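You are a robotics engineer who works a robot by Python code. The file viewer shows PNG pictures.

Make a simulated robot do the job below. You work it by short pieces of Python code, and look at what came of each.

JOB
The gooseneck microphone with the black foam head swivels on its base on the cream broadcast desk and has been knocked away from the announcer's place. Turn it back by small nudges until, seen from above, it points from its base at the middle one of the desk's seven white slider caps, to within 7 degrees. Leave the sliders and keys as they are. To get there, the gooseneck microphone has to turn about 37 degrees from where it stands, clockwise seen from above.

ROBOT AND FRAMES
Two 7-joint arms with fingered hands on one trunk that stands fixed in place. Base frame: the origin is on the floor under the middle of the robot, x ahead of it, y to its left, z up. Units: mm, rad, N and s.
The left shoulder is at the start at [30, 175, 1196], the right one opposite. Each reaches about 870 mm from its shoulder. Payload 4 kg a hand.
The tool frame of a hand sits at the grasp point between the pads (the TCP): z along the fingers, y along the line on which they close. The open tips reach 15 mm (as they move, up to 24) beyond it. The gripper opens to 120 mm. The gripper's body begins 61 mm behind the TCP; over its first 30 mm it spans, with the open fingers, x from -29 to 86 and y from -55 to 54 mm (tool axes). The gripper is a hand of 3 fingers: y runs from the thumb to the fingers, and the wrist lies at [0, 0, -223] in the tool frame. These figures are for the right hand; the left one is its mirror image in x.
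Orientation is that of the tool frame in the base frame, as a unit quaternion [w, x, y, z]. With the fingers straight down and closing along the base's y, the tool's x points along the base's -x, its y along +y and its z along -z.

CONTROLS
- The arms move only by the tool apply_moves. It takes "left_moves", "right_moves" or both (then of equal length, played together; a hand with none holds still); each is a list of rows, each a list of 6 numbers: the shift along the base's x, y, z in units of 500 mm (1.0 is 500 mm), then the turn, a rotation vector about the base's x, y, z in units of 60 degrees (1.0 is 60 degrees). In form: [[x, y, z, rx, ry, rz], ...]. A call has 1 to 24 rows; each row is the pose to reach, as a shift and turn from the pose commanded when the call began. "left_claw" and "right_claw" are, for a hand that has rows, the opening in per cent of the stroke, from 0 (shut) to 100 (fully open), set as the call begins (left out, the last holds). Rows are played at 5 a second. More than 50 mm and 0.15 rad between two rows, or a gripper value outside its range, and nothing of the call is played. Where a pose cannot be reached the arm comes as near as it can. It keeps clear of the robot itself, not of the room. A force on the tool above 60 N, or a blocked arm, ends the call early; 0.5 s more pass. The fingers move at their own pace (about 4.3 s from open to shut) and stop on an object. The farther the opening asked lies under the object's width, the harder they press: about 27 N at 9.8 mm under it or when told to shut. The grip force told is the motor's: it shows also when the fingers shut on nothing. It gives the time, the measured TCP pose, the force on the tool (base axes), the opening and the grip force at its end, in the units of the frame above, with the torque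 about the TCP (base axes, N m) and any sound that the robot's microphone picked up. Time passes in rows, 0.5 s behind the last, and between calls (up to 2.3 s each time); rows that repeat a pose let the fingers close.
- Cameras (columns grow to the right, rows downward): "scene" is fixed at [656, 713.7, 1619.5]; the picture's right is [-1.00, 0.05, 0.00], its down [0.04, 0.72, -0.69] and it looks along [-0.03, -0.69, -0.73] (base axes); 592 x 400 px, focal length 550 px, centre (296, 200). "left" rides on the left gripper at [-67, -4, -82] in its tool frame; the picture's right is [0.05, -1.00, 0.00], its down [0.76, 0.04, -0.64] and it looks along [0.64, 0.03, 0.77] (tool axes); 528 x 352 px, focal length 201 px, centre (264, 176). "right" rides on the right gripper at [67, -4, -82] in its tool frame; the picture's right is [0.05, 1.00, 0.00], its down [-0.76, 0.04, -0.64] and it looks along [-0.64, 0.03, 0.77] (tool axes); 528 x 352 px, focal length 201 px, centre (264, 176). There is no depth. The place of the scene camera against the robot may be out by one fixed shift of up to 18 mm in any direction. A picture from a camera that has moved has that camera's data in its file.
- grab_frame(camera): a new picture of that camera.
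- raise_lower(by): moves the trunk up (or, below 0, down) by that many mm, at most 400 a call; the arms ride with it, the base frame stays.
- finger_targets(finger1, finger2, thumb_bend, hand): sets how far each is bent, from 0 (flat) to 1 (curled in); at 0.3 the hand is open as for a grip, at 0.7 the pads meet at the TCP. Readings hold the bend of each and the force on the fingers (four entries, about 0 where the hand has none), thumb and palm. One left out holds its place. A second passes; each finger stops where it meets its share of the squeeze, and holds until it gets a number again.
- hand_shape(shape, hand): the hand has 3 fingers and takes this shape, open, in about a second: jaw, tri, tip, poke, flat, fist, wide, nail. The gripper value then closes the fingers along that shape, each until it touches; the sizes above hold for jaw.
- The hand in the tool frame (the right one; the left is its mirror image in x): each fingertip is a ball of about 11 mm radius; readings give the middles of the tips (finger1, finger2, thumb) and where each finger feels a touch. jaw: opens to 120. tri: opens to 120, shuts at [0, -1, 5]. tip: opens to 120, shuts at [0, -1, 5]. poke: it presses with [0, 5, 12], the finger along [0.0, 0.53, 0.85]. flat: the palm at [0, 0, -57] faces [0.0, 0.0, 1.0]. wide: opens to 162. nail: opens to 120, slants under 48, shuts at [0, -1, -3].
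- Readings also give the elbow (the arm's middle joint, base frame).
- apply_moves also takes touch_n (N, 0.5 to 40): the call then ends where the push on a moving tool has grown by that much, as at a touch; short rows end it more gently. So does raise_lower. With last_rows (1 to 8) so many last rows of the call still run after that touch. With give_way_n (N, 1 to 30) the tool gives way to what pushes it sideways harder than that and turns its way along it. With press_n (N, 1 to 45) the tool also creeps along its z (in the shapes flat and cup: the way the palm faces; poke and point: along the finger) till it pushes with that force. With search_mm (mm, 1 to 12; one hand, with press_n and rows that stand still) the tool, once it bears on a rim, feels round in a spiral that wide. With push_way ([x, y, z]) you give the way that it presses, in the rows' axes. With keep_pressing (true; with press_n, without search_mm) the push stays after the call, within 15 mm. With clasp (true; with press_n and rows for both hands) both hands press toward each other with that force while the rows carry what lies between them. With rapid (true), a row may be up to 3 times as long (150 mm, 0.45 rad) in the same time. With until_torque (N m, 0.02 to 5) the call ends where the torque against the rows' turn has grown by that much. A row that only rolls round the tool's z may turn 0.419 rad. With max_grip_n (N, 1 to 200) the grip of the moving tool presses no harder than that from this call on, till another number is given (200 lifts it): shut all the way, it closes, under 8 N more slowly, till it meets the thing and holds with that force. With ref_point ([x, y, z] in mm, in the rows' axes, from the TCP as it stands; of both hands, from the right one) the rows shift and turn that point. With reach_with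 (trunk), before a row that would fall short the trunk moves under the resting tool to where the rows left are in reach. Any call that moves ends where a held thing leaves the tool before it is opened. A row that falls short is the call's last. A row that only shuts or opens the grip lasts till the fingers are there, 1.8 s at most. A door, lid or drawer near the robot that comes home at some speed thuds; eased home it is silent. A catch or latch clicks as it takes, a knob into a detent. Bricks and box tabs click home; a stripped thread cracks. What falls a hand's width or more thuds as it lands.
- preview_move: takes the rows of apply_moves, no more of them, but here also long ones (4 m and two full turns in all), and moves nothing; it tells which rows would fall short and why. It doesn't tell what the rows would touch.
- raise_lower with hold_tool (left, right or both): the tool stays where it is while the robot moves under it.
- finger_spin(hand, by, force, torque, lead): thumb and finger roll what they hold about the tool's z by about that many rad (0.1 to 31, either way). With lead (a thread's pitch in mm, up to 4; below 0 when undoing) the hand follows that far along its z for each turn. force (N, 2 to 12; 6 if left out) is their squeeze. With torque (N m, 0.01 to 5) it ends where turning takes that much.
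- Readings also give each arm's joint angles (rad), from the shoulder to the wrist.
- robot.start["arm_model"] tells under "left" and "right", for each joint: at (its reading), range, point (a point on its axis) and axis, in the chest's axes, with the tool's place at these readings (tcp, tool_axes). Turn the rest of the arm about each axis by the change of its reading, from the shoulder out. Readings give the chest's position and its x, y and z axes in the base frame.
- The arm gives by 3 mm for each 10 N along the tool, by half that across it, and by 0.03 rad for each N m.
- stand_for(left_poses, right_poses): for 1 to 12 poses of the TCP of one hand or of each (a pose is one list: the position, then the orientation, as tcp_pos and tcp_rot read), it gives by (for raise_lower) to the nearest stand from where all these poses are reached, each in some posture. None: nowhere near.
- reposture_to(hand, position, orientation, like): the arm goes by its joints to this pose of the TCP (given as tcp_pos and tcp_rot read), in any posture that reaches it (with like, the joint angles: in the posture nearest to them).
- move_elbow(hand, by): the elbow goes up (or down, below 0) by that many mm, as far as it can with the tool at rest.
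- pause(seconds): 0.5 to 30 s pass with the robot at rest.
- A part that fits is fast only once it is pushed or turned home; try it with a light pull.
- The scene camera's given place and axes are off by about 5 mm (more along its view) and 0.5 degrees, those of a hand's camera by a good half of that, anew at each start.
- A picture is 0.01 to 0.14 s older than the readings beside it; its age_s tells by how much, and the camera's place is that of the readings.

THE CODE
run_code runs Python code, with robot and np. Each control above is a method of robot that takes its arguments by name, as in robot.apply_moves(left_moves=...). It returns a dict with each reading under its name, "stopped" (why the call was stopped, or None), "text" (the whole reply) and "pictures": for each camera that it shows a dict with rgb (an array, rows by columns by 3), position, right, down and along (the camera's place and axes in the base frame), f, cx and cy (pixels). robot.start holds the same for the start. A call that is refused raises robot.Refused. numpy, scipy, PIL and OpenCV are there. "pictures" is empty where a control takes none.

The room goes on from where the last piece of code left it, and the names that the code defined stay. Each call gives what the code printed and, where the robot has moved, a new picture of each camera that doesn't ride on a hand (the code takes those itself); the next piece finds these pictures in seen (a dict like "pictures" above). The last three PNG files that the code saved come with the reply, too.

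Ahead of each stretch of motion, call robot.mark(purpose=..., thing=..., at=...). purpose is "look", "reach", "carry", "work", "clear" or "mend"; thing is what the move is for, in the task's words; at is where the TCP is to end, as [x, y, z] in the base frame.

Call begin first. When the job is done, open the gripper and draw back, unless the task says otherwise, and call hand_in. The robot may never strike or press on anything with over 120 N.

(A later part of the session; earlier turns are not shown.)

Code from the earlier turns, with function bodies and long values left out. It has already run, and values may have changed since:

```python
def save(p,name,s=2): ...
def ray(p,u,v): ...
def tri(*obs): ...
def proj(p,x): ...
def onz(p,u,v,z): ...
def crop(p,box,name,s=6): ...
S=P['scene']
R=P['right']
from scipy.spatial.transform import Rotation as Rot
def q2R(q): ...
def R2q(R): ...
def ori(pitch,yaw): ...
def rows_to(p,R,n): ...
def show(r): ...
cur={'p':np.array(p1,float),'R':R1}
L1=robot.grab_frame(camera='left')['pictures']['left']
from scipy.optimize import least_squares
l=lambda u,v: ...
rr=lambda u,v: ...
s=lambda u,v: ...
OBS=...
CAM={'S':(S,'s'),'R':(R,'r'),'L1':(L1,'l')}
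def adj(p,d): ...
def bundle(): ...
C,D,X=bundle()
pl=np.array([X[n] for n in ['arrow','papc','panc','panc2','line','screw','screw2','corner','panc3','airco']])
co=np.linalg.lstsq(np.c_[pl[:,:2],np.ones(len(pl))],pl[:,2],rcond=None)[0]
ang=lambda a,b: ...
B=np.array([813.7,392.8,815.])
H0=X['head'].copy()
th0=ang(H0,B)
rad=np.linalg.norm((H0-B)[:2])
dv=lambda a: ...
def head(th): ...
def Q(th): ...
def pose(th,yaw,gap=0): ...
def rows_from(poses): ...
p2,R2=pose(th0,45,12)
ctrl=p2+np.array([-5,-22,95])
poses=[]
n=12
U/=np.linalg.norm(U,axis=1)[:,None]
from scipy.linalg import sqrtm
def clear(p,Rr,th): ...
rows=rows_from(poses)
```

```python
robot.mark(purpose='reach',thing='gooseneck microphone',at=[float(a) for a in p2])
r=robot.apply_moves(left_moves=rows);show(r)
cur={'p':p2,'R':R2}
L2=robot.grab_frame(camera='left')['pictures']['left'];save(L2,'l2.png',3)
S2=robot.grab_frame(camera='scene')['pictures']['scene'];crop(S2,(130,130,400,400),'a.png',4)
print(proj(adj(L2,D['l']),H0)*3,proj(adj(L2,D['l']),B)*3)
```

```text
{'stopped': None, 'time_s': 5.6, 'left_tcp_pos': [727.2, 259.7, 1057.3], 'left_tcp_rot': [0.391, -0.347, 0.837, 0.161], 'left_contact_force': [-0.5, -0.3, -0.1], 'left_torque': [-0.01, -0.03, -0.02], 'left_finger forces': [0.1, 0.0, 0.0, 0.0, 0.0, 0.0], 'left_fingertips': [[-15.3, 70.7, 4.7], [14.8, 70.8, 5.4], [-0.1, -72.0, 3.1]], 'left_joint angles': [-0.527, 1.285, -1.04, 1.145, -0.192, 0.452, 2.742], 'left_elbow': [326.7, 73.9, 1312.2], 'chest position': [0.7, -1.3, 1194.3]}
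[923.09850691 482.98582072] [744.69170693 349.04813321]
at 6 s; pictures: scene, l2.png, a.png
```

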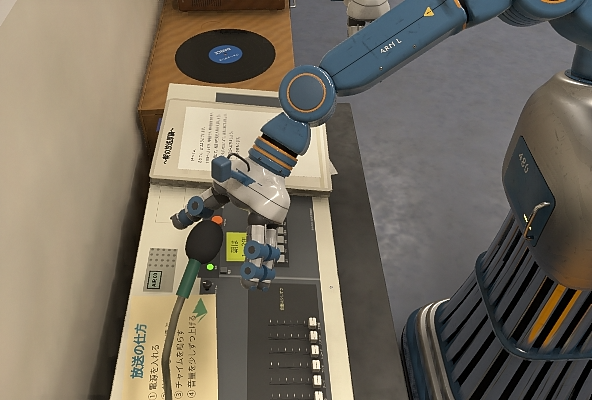

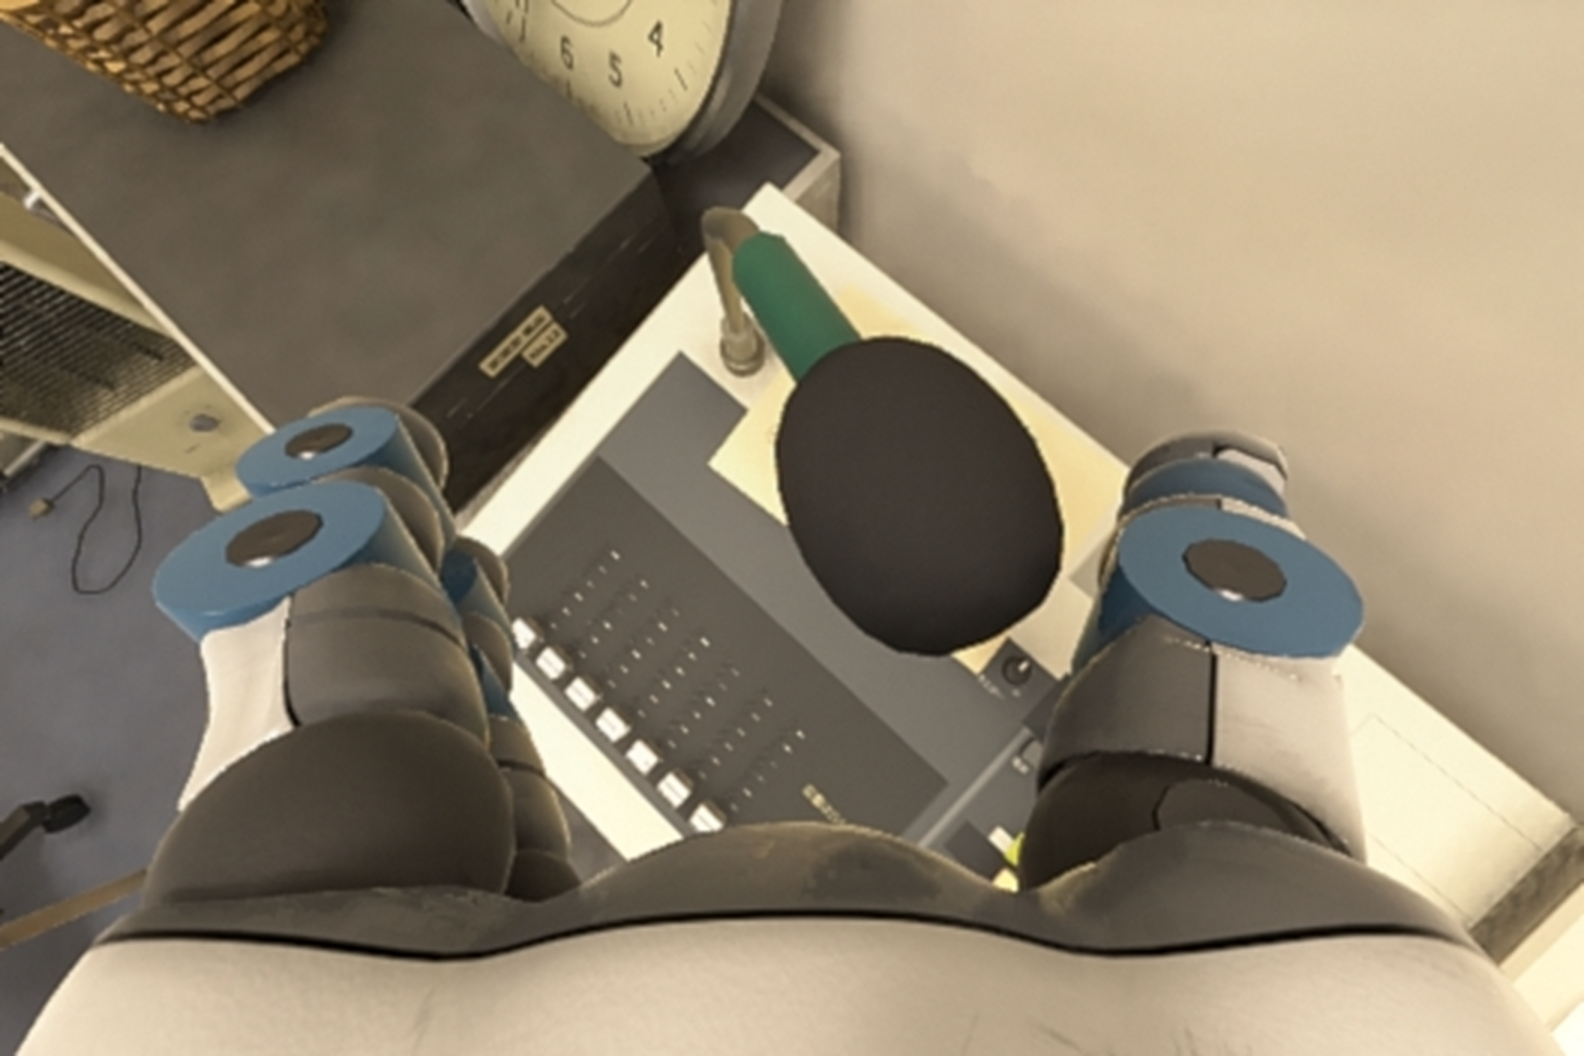

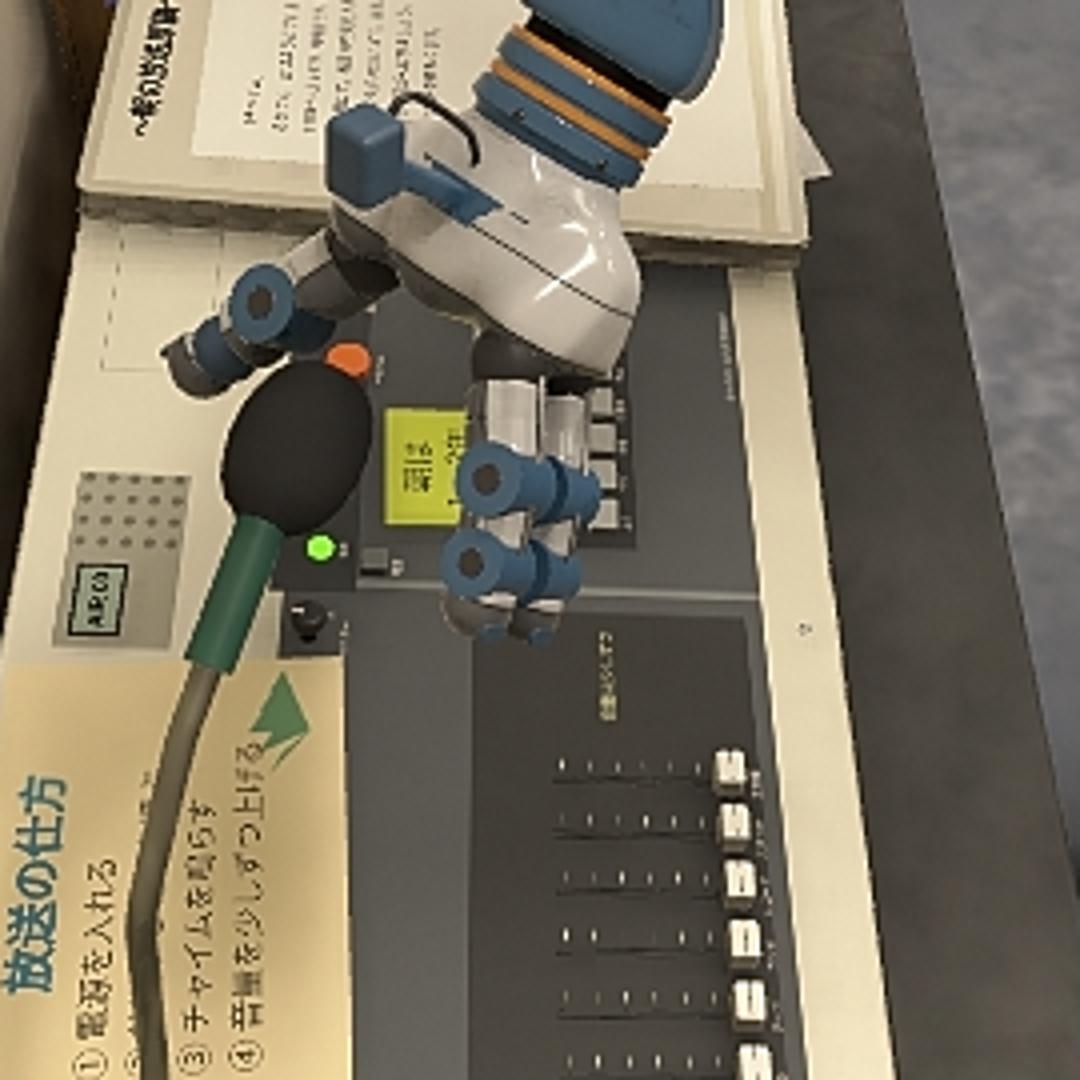

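```python
def nudge(a0,a1,gap0=0,step=5):
    global cur
    Ltot=gap0+np.radians(a1-a0)*rad;n=int(np.ceil(Ltot/step));ps=[]
    for i in range(1,n+1):
        d=Ltot*i/n;g=max(0,gap0-d);a=a0+np.degrees(max(0,d-gap0)/rad)
        ps.append(pose(th0-a,45-a/2,g))
    robot.mark(purpose='work',thing='gooseneck microphone',at=[float(v) for v in ps[-1][0]])
    r=robot.apply_moves(left_moves=rows_from(ps),touch_n=10);show(r)
    cur={'p':ps[-1][0],'R':ps[-1][1]} if not r['stopped'] else {'p':np.array(r['left_tcp_pos']),'R':q2R(r['left_tcp_rot'])}
    Lp=robot.grab_frame(camera='left')['pictures']['left'];save(Lp,'l.png',3)
    Sp=robot.grab_frame(camera='scene')['pictures']['scene'];crop(Sp,(130,130,400,400),'a.png',4)
    print('expected head',proj(adj(Lp,D['l']),head(th0-a1))*3,(proj(C['S'],head(th0-a1))-130)*4)
    return r,Lp,Sp
r,L3,S3=nudge(0,13,12)
```

```text
{'stopped': None, 'time_s': 8.0, 'left_tcp_pos': [691.9, 290.9, 1055.8], 'left_tcp_rot': [0.399, -0.299, 0.856, 0.138], 'left_contact_force': [-0.4, -1.4, 1.3], 'left_torque': [-0.04, 0.03, 0.0], 'left_finger forces': [0.0, 0.0, 0.0, 0.0, 1.0, 0.1], 'left_fingertips': [[-15.3, 70.7, 4.7], [14.8, 70.8, 5.4], [-0.1, -71.2, 3.1]], 'left_joint angles': [-0.572, 1.169, -1.059, 1.445, -0.178, 0.166, 2.588], 'left_elbow': [308.3, 79.3, 1351.5], 'chest position': [-0.2, -0.1, 1196.2]}
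expected head [990.61412338 494.00088586] [388.90398958 488.12756835]
at 8 s; pictures: scene, l.png, a.png
```

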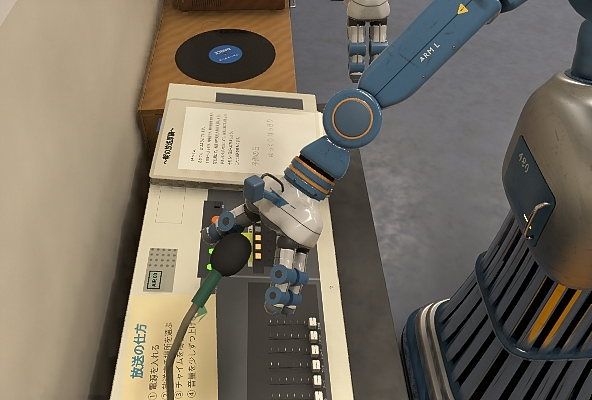

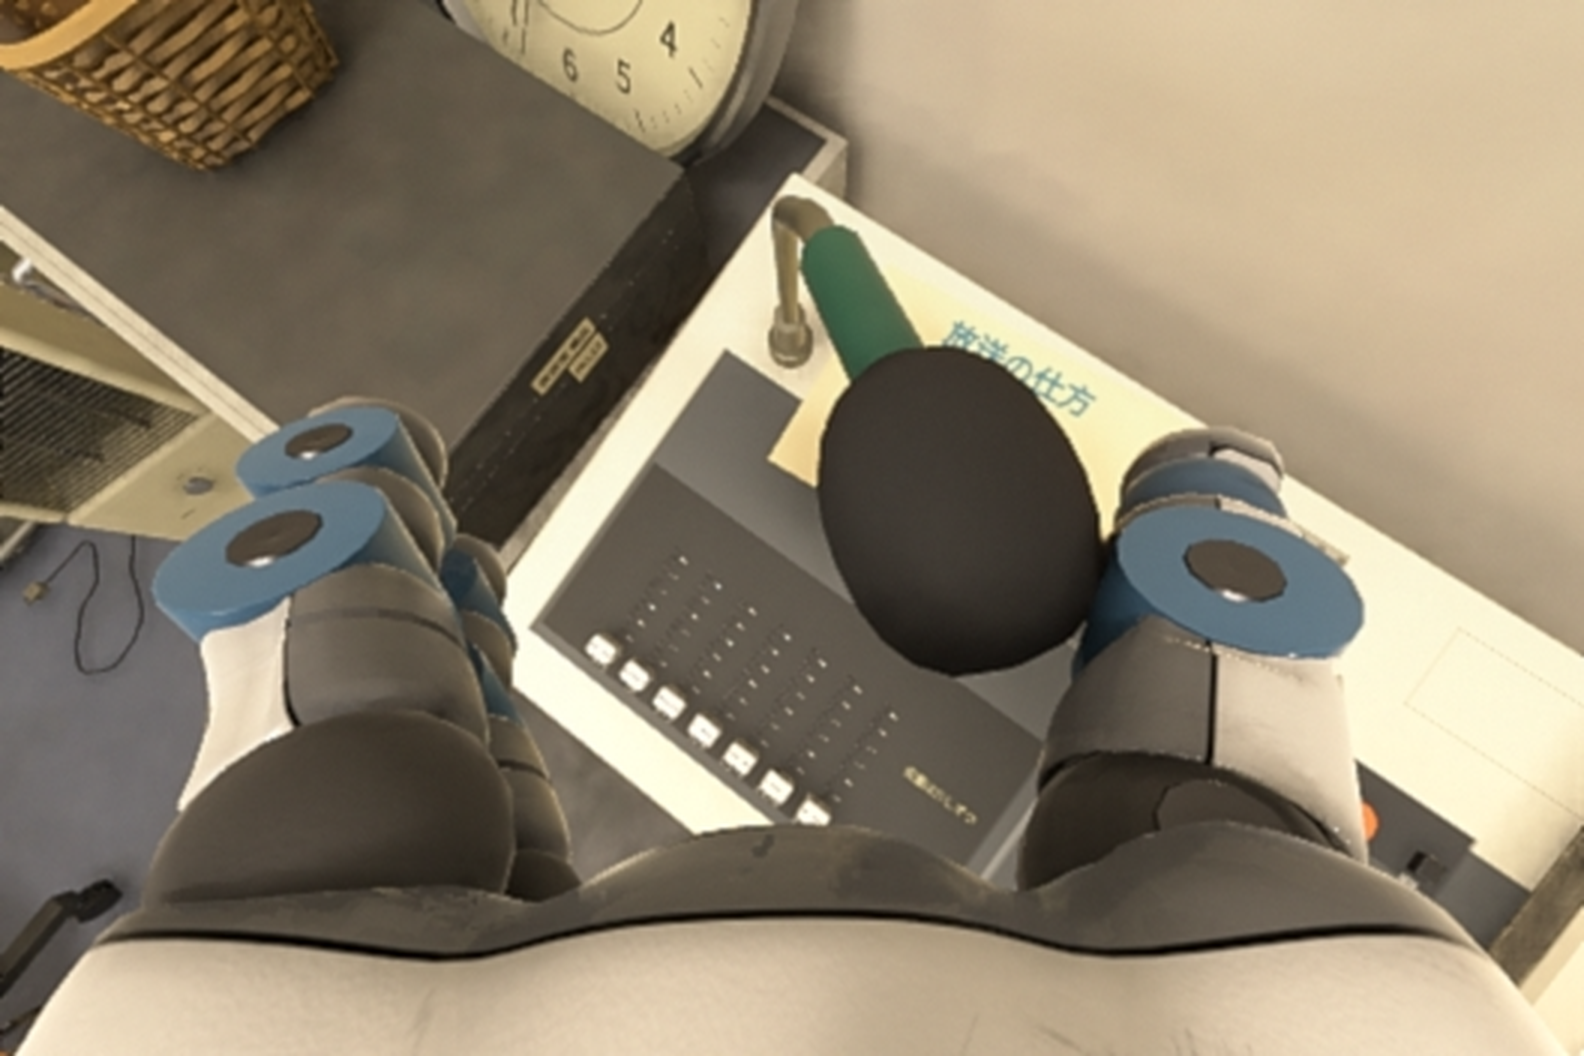

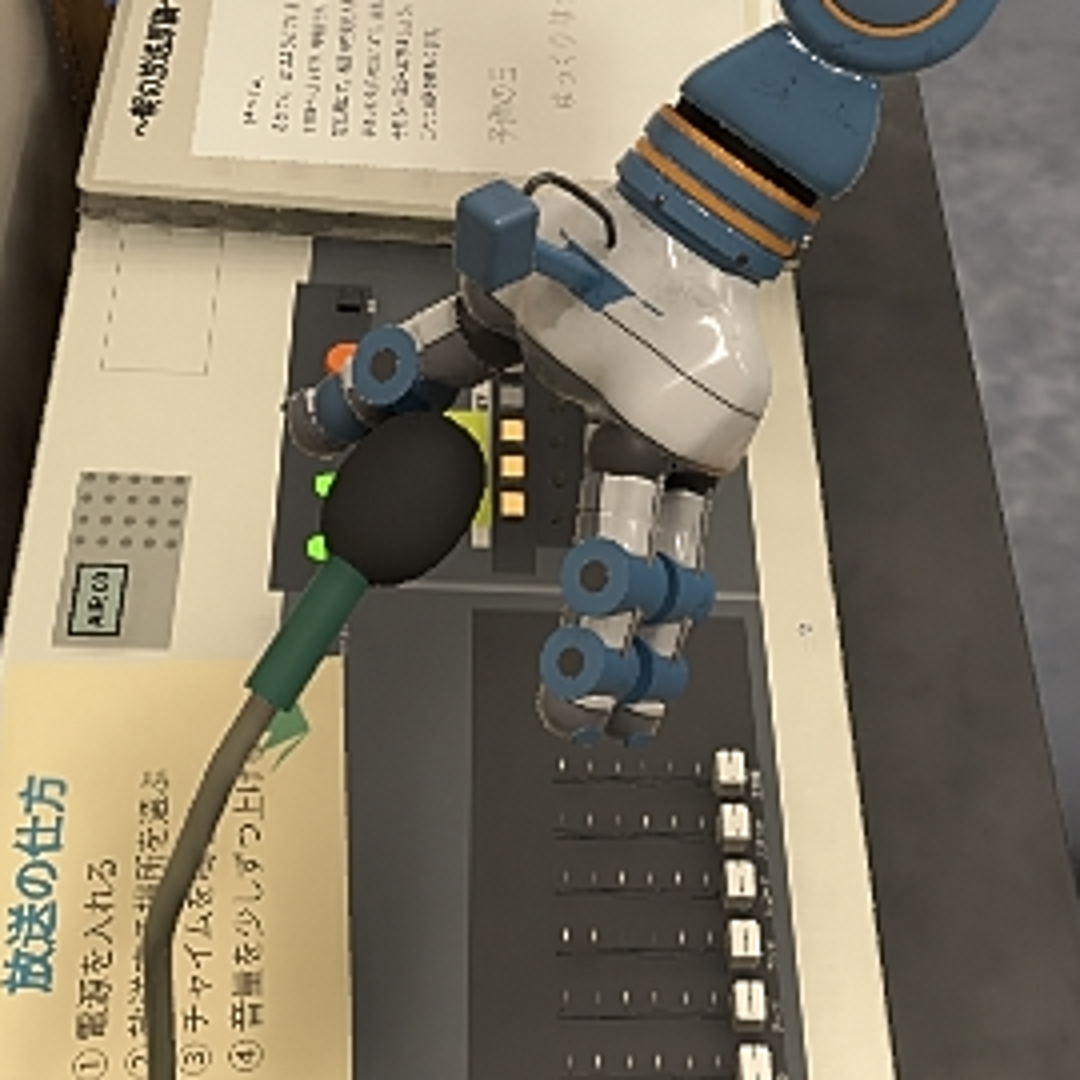

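```python
h=tri((C['S'],130+403/4,130+498/4),(adj(L3,D['l']),958/3,508/3));print(h,ang(h[0],B),onz(C['S'],130+403/4,130+498/4,H0[2]))
r,L4,S4=nudge(13,25)
```

```text
(array([ 712.7,  269. , 1053.6]), [0.3, 0.3]) 230.79133400991333 [ 712.8  270.1 1055.3]
{'stopped': None, 'time_s': 10.1, 'left_tcp_pos': [672.0, 317.7, 1055.3], 'left_tcp_rot': [0.405, -0.254, 0.871, 0.117], 'left_contact_force': [0.0, 0.2, -0.3], 'left_torque': [-0.01, 0.01, 0.0], 'left_finger forces': [0.0, 0.0, 0.1, 0.0, 0.0, 0.0], 'left_fingertips': [[-15.3, 70.7, 4.7], [14.8, 70.8, 5.4], [-0.1, -71.2, 3.1]], 'left_joint angles': [-0.531, 1.059, -1.019, 1.59, -0.248, -0.01, 2.48], 'left_elbow': [304.4, 108.7, 1374.6], 'chest position': [-0.1, -0.1, 1196.2]}
expected head [998.73330635 508.86723354] [463.27053259 541.97033765]
at 10 s; pictures: scene, l.png, a.png
```

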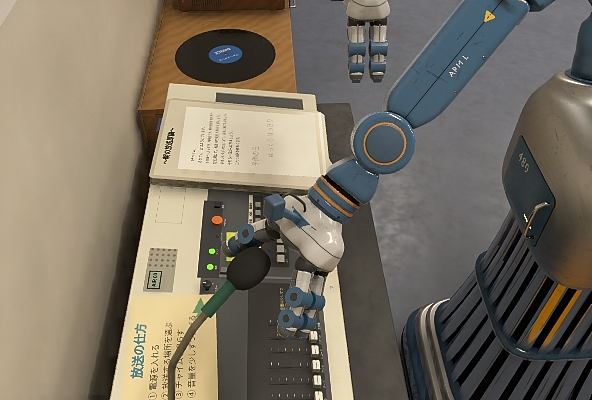

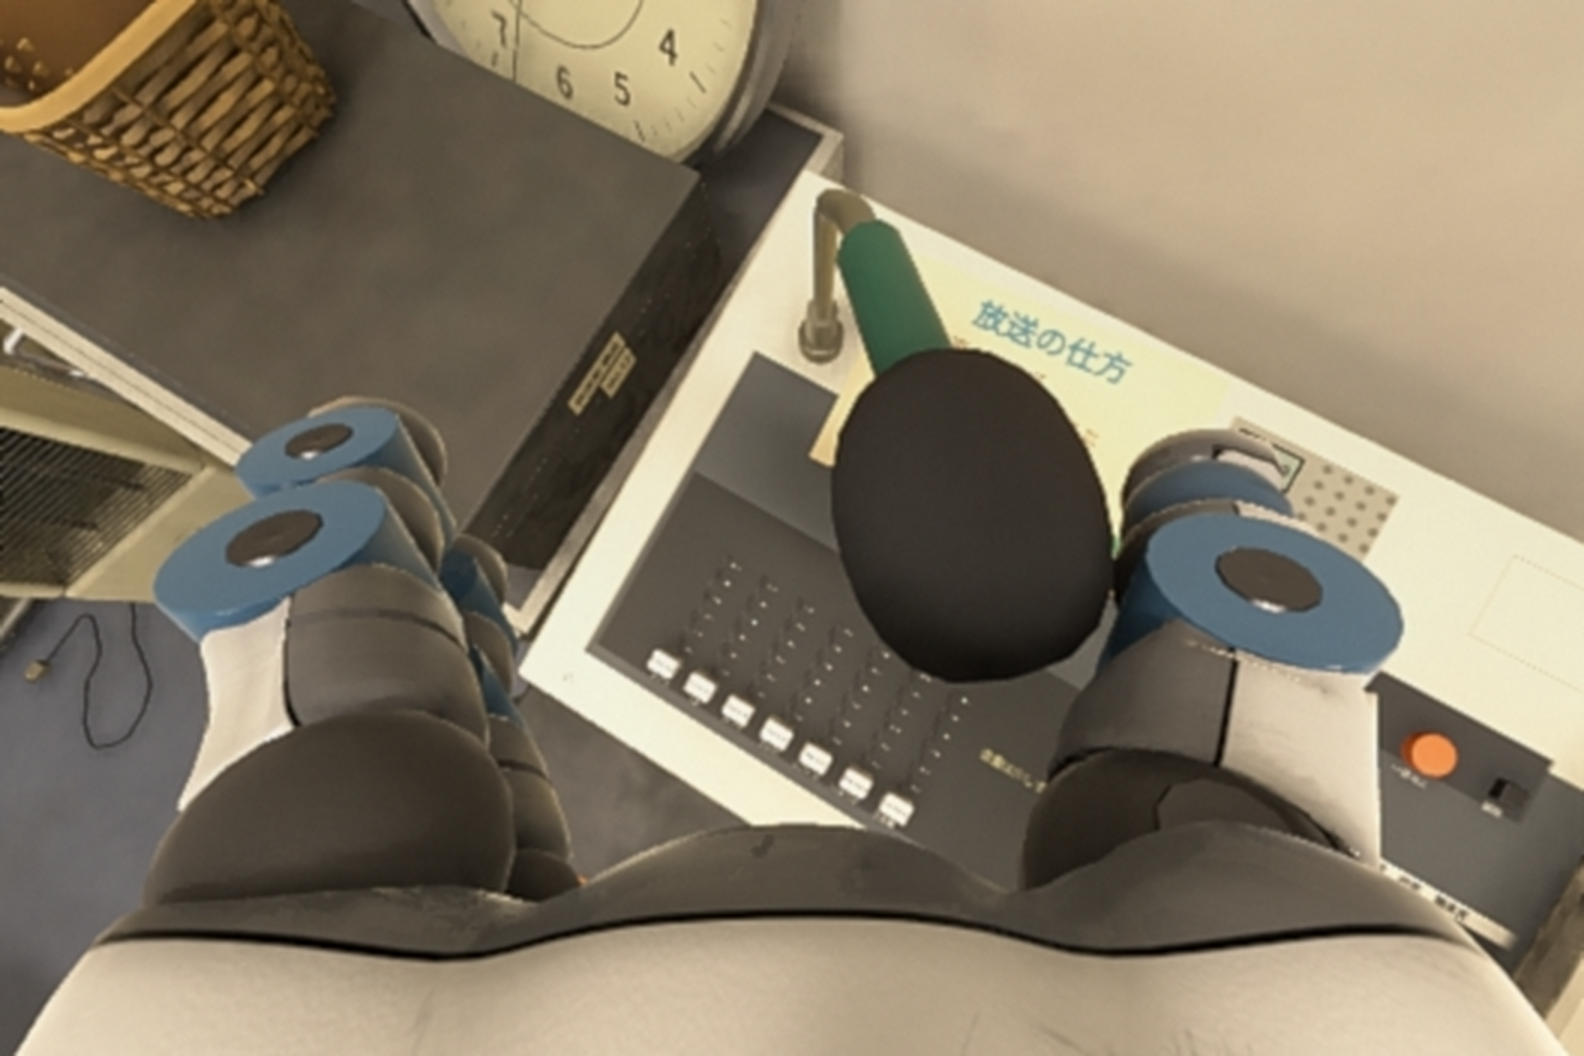

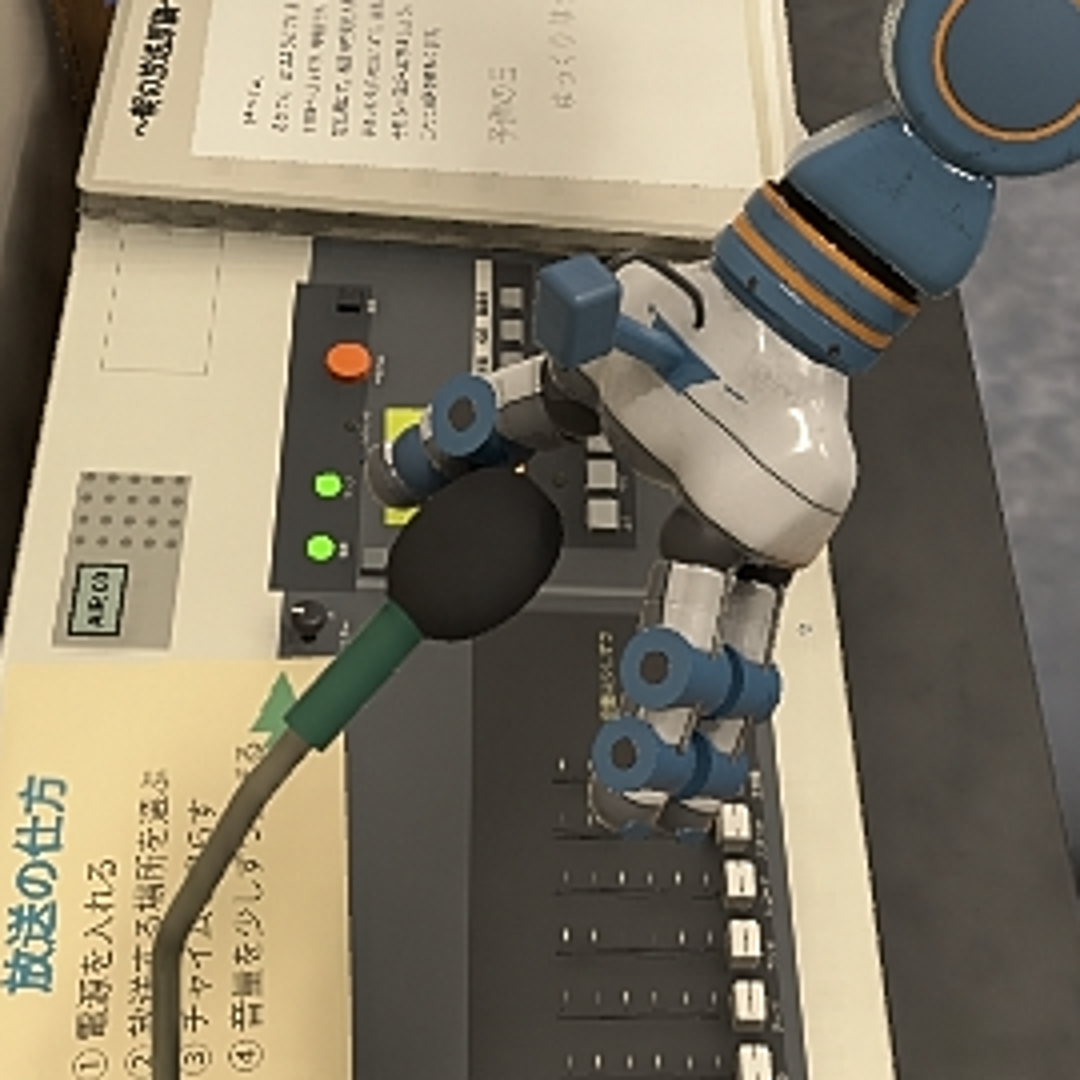

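```python
CAM.update({'L2':(L2,'l'),'L3':(L3,'l'),'L4':(L4,'l')})
t3=lambda c,u,v:(c,u/3,v/3); s4=lambda u,v:('S',130+u/4,130+v/4)
OBS['s4']+=[t3('L2',611,724),t3('L3',704,729),t3('L4',776,733)]
OBS['s7']+=[t3('L3',600,648),t3('L4',662,663)]
OBS['s2']+=[t3('L2',674,789),t3('L3',777,787),t3('L4',855,782)]
OBS['panc3']+=[t3('L3',531,627),t3('L4',584,648)]
OBS['panc']+=[t3('L2',948,782)]
OBS['corner']+=[t3('L4',520,676)]
OBS['orange']+=[t3('L4',1431,755)]
OBS['base']=[('L1',254.5,125.8),t3('L2',742,352),t3('L3',790,344),t3('L4',821,339)]
OBS['bcorner']=[('L1',230+13.5,80+5.7),t3('L2',768,182),t3('L3',795,173),t3('L4',807,169)]
OBS['gcorner']=[('L1',230+9.5,80+51.2),t3('L2',680,350),t3('L3',726,349),t3('L4',755,351)]
OBS['head']+=[t3('L2',919,495)]
OBS['head3']=[s4(403,498),t3('L3',959,510)]
OBS['head4']=[s4(475,553),t3('L4',972,514)]
C,D,X=bundle()
for n in ['base','s4','head','head3','head4','bcorner','gcorner','corner']: print(n,X[n].round(1),round(ang(X[n],X['base']),1),np.linalg.norm((X[n]-X['base'])[:2]).round(1))
for (u,v) in [(211,666),(270,697),(305,733)]:
    c=onz(C['S'],130+u/4,130+v/4,X['crear'][2]);print(c,ang(c,X['base']),np.linalg.norm((c-X['base'])[:2]))
```

```text
rms 0.1750843103013362 {'s': array([ 4.2900e-01, -4.8320e+00,  1.1338e+01,  1.0000e-03,  4.0000e-03,
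        1.0000e-03]), 'r': array([-2.447e+00,  5.990e-01,  3.333e+00,  1.000e-03, -2.000e-03,
       -0.000e+00]), 'l': array([ 3.304e+00, -7.200e-02, -2.404e+00,  1.000e-03,  3.000e-03,
        7.000e-03])}
base [813.  385.5 822.1] 0.0 0.0
s4 [599.2 292.8 801.3] 203.4 233.1
head [ 748.8  242.8 1057.1] 245.8 156.5
head3 [ 713.9  264.9 1056.6] 230.6 156.2
head4 [ 691.3  288.4 1057.8] 218.6 155.7
bcorner [902.9 446.7 831.6] 34.2 108.8
gcorner [790.6 419.3 813.3] 123.6 40.5
corner [545.3 447.7 784.2] 166.9 274.8
[ 774.5  309.4 1032.6] 243.1885560649776 85.31193577376409
[ 755.3  321.7 1032.6] 227.90193179213108 86.0386435049177
[ 743.7  335.2 1032.6] 216.00289600577 85.63848385013938
at 10 s; pictures: none, as the robot has not moved
```

```python
r,L5,S5=nudge(25,38.5)
```

```text
{'stopped': None, 'time_s': 12.2, 'left_tcp_pos': [656.4, 351.2, 1055.0], 'left_tcp_rot': [0.413, -0.201, 0.883, 0.093], 'left_contact_force': [-0.1, -0.4, -0.2], 'left_torque': [-0.02, 0.0, -0.03], 'left_finger forces': [0.0, 0.0, 0.1, 0.0, 0.5, 0.0], 'left_fingertips': [[-15.3, 70.7, 4.7], [14.8, 70.8, 5.4], [-0.1, -71.2, 3.1]], 'left_joint angles': [-0.407, 0.92, -0.922, 1.672, -0.379, -0.154, 2.354], 'left_elbow': [296.3, 158.9, 1396.5], 'chest position': [-0.1, -0.1, 1196.2]}
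expected head [965.85355772 509.97008948] [535.78590329 637.82956584]
at 12 s; pictures: scene, l.png, a.png
```

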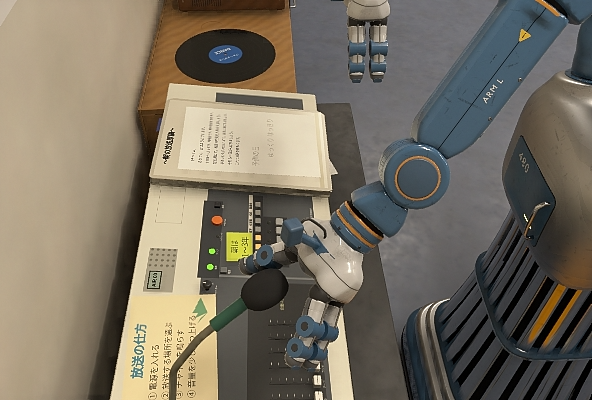

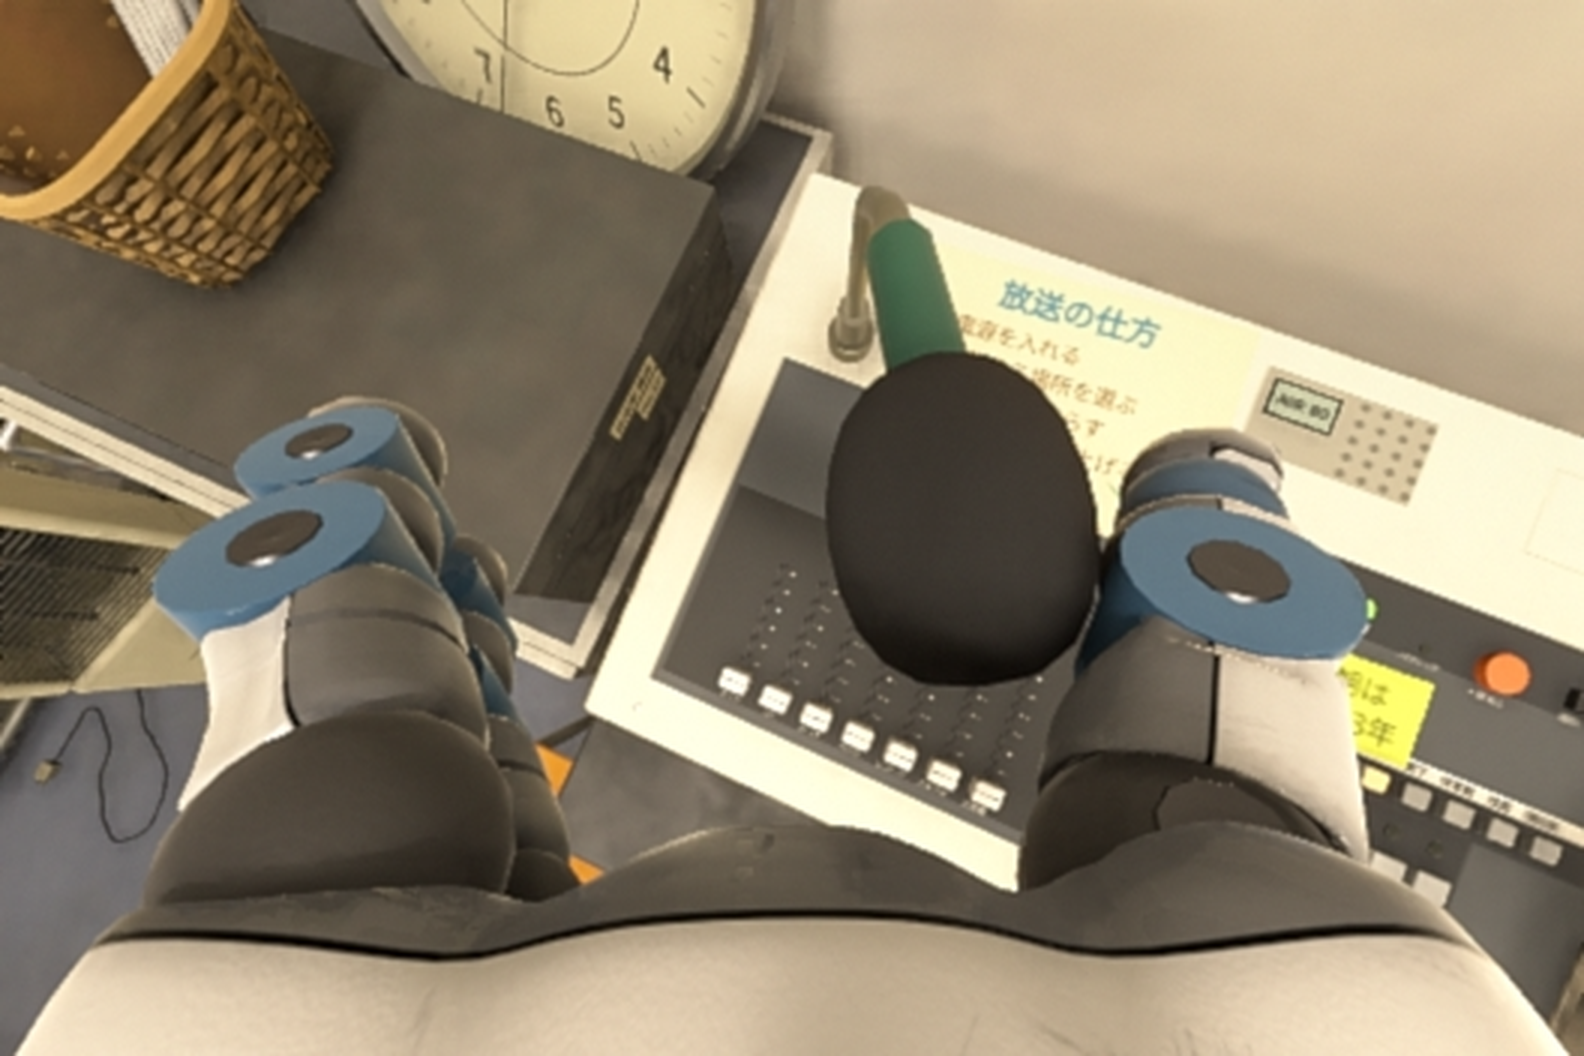

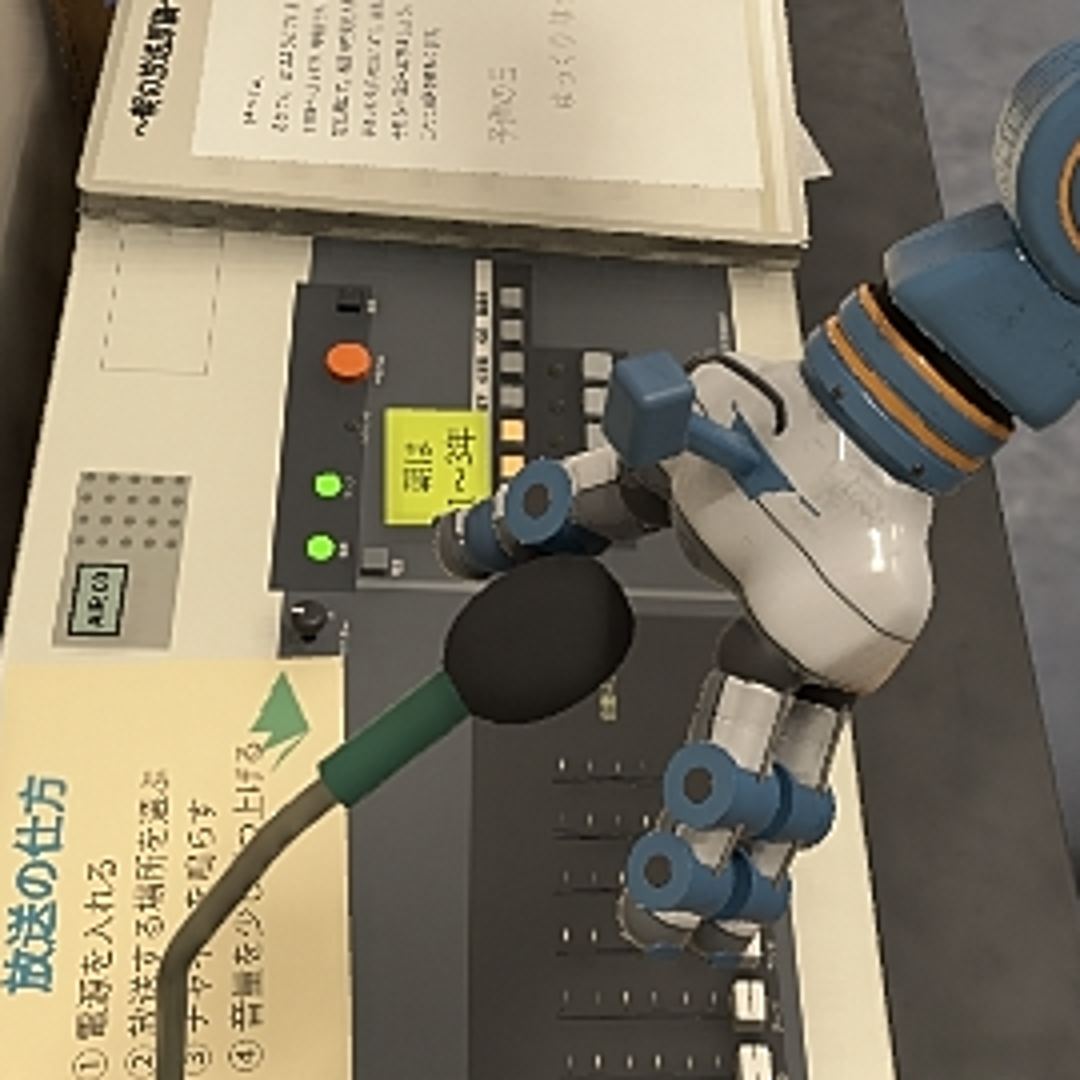

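```python
CAM['L5']=(L5,'l')
OBS['s4']+=[t3('L5',857,736)];OBS['s7']+=[t3('L5',734,681)];OBS['s1']+=[t3('L5',988,795)]
OBS['base']+=[t3('L5',851,338)];OBS['orange']+=[t3('L5',1504,674)];OBS['airco']+=[t3('L5',1303,407)];OBS['gcorner']+=[t3('L5',785,356)]
OBS['head5']=[s4(539,639),t3('L5',962,517)]
C,D,X=bundle()
for n in ['base','s4','head','head5']: print(n,X[n].round(1),round(ang(X[n],X['base']),1))
c=onz(C['S'],130+335/4,130+786/4,X['crear'][2]);print('collar',ang(c,X['base']))
side=-dv(25.75+90);zt=cur['R'].apply([0,0,1])
pe=cur['p']+side*36-zt*100+np.array([0,0,65]);ct=cur['p']+side*34-zt*12
ps=[]
for i in range(1,10):
    t=i/9;t=0.5*t+0.5*(3*t*t-2*t**3)
    ps.append(((1-t)**2*cur['p']+2*t*(1-t)*ct+t*t*pe,cur['R']))
print(clear(cur['p'],cur['R'],th0-40))
for p,Rr in ps: print(p.round(),clear(p,Rr,th0-40))
rows=rows_from(ps);print(robot.preview_move(left_moves=rows)['text'])
```

```text
rms 0.2138428986393851 {'s': array([ 8.1200e-01, -4.0150e+00,  1.2111e+01,  1.0000e-03,  3.0000e-03,
       -1.0000e-03]), 'r': array([-3.960e-01,  8.580e-01,  3.874e+00,  0.000e+00, -0.000e+00,
       -1.000e-03]), 'l': array([ 0.899, -2.226, -1.791, -0.003,  0.003,  0.004])}
base [810.9 386.8 823.7] 0.0
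s4 [598.6 294.3 802.9] 203.5
head [ 748.   245.7 1059. ] 246.0
head5 [ 670.7  323.2 1058.3] 204.4
collar 201.44875585891845
[4.4, 4.7, 10.5, 69.1, 31.3]
[ 657.  348. 1056.] [9.0, 10.1, 14.1, 64.2, 31.4]
[ 657.  341. 1061.] [15.2, 18.0, 21.5, 57.9, 34.5]
[ 655.  332. 1069.] [23.1, 28.7, 33.3, 51.8, 42.7]
[ 650.  323. 1083.] [33.5, 42.7, 49.7, 48.3, 56.9]
[ 643.  314. 1100.] [47.9, 60.6, 70.6, 50.9, 77.0]
[ 633.  306. 1122.] [66.5, 82.1, 94.9, 61.9, 101.5]
[ 622.  298. 1145.] [87.9, 105.5, 120.7, 79.5, 127.9]
[ 612.  291. 1167.] [109.2, 128.1, 144.9, 99.4, 152.8]
[ 603.  287. 1184.] [126.3, 145.9, 163.9, 116.3, 172.2]
every row is in reach
left fingertips at the last pose, as now bent (base frame): [[583.0, 356.0, 1193.0], [566.0, 348.0, 1170.0], [635.0, 223.0, 1183.0]]
at 12 s; pictures: scene
```

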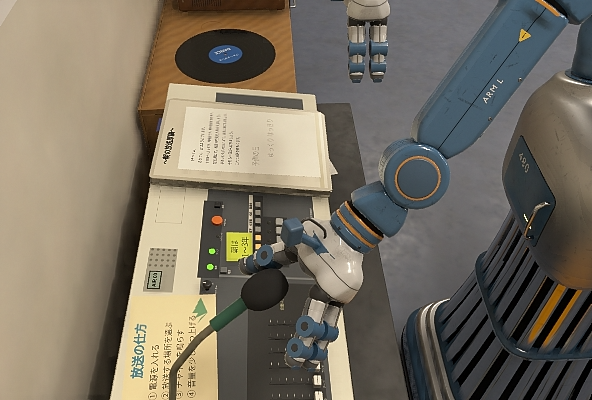

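```python
robot.mark(purpose='clear',thing='gooseneck microphone',at=[float(v) for v in pe])
r=robot.apply_moves(left_moves=rows);show(r);cur['p']=pe
L6=robot.grab_frame(camera='left')['pictures']['left'];save(L6,'l.png',3)
S6=robot.grab_frame(camera='scene')['pictures']['scene'];crop(S6,(130,130,400,400),'a.png',4)
for n in ['base','head5','s4']: print(n,proj(adj(L6,D['l']),X[n])*3)
```

```text
{'stopped': None, 'time_s': 14.5, 'left_tcp_pos': [601.6, 286.6, 1184.2], 'left_tcp_rot': [0.413, -0.201, 0.884, 0.093], 'left_contact_force': [0.6, 0.7, -0.4], 'left_torque': [0.01, 0.0, -0.04], 'left_finger forces': [0.0, 0.0, 0.0, 0.1, 0.1, 0.0], 'left_fingertips': [[-15.3, 70.7, 4.7], [14.8, 70.8, 5.4], [-0.2, -71.7, 2.8]], 'left_joint angles': [-0.874, 0.672, -1.176, 1.864, -0.323, 0.082, 2.272], 'left_elbow': [196.1, 125.0, 1482.4], 'chest position': [-0.2, 0.1, 1196.2]}
base [796.41868025 327.01339983]
head5 [785.04979776 393.11585738]
s4 [798.38194762 608.61694671]
at 14 s; pictures: scene, l.png, a.png
```

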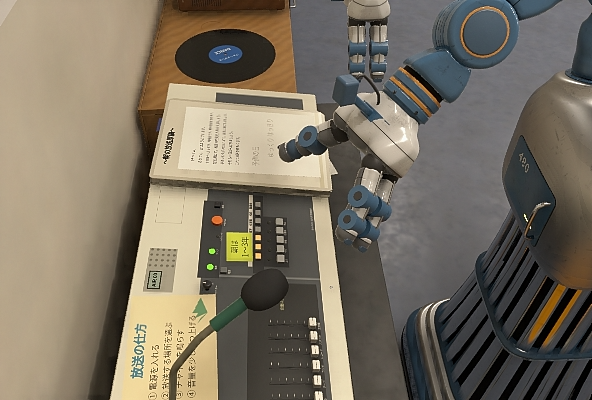

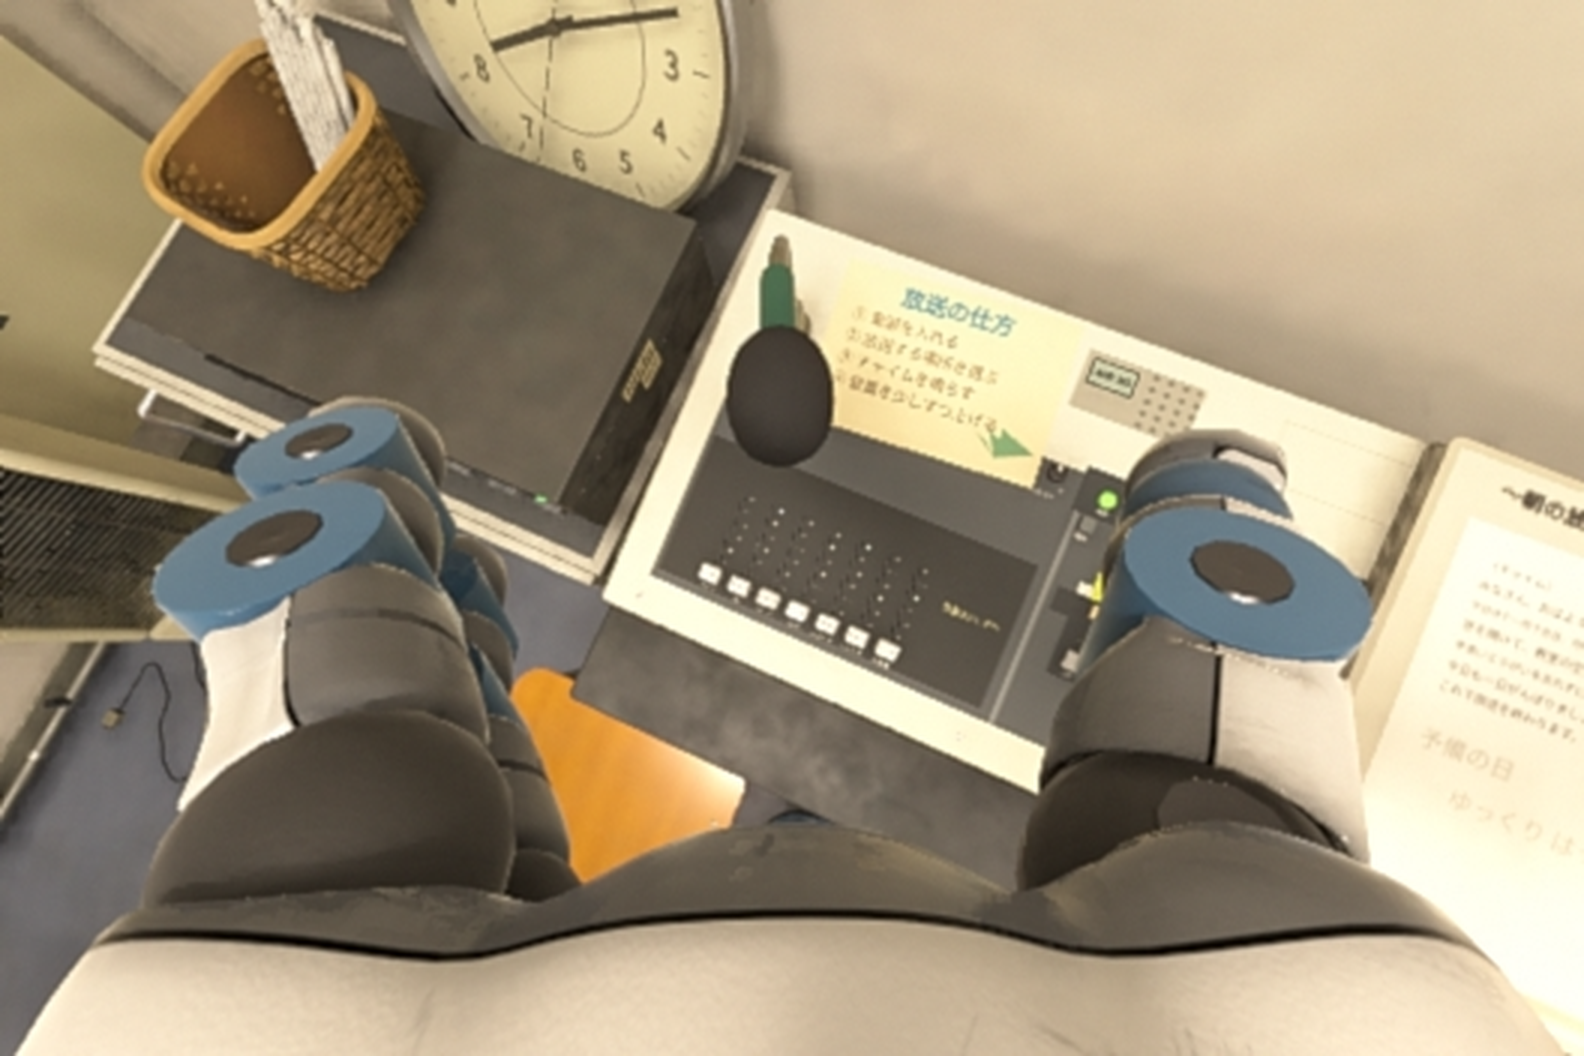

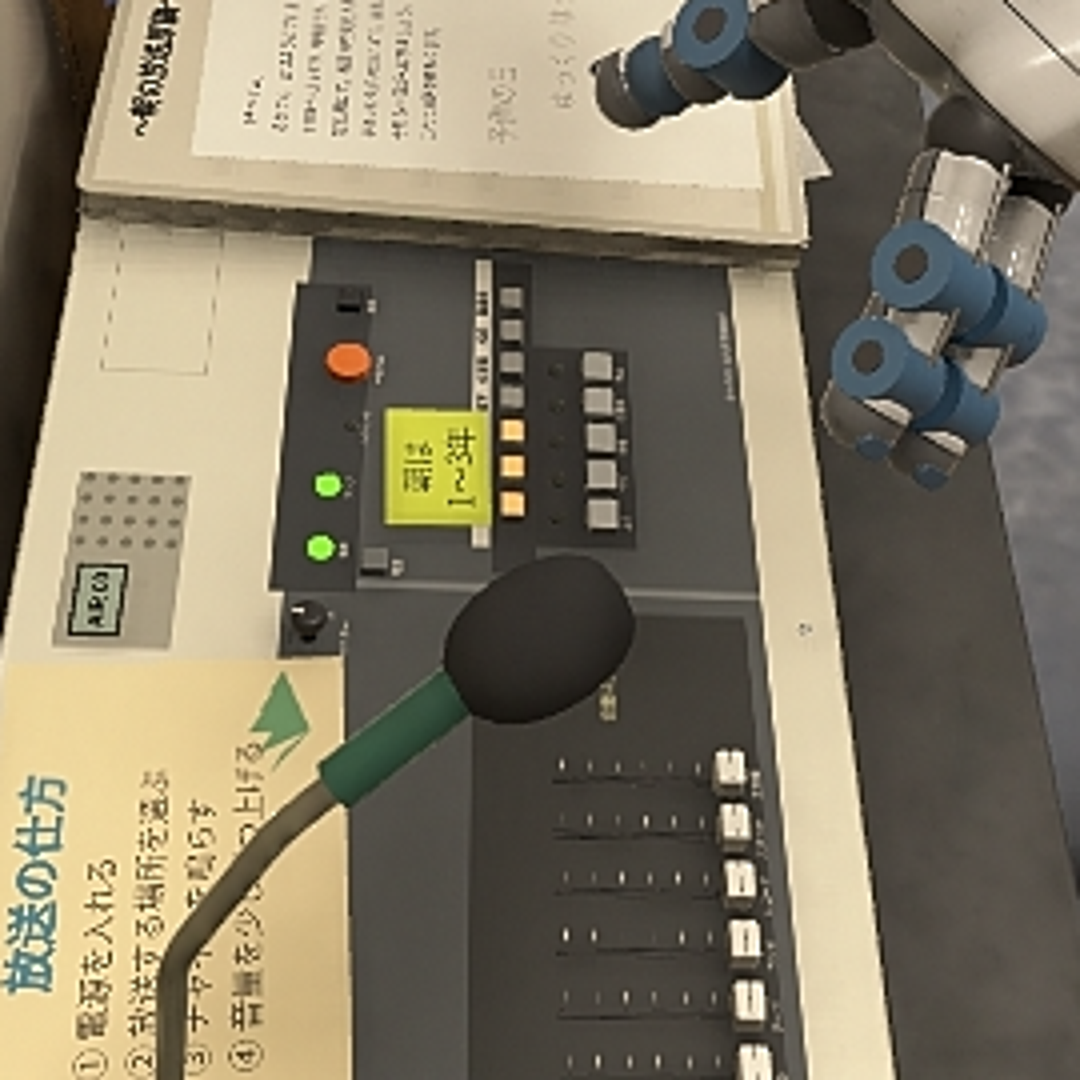

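Request:
hand_in()

```text
Handed in.
```

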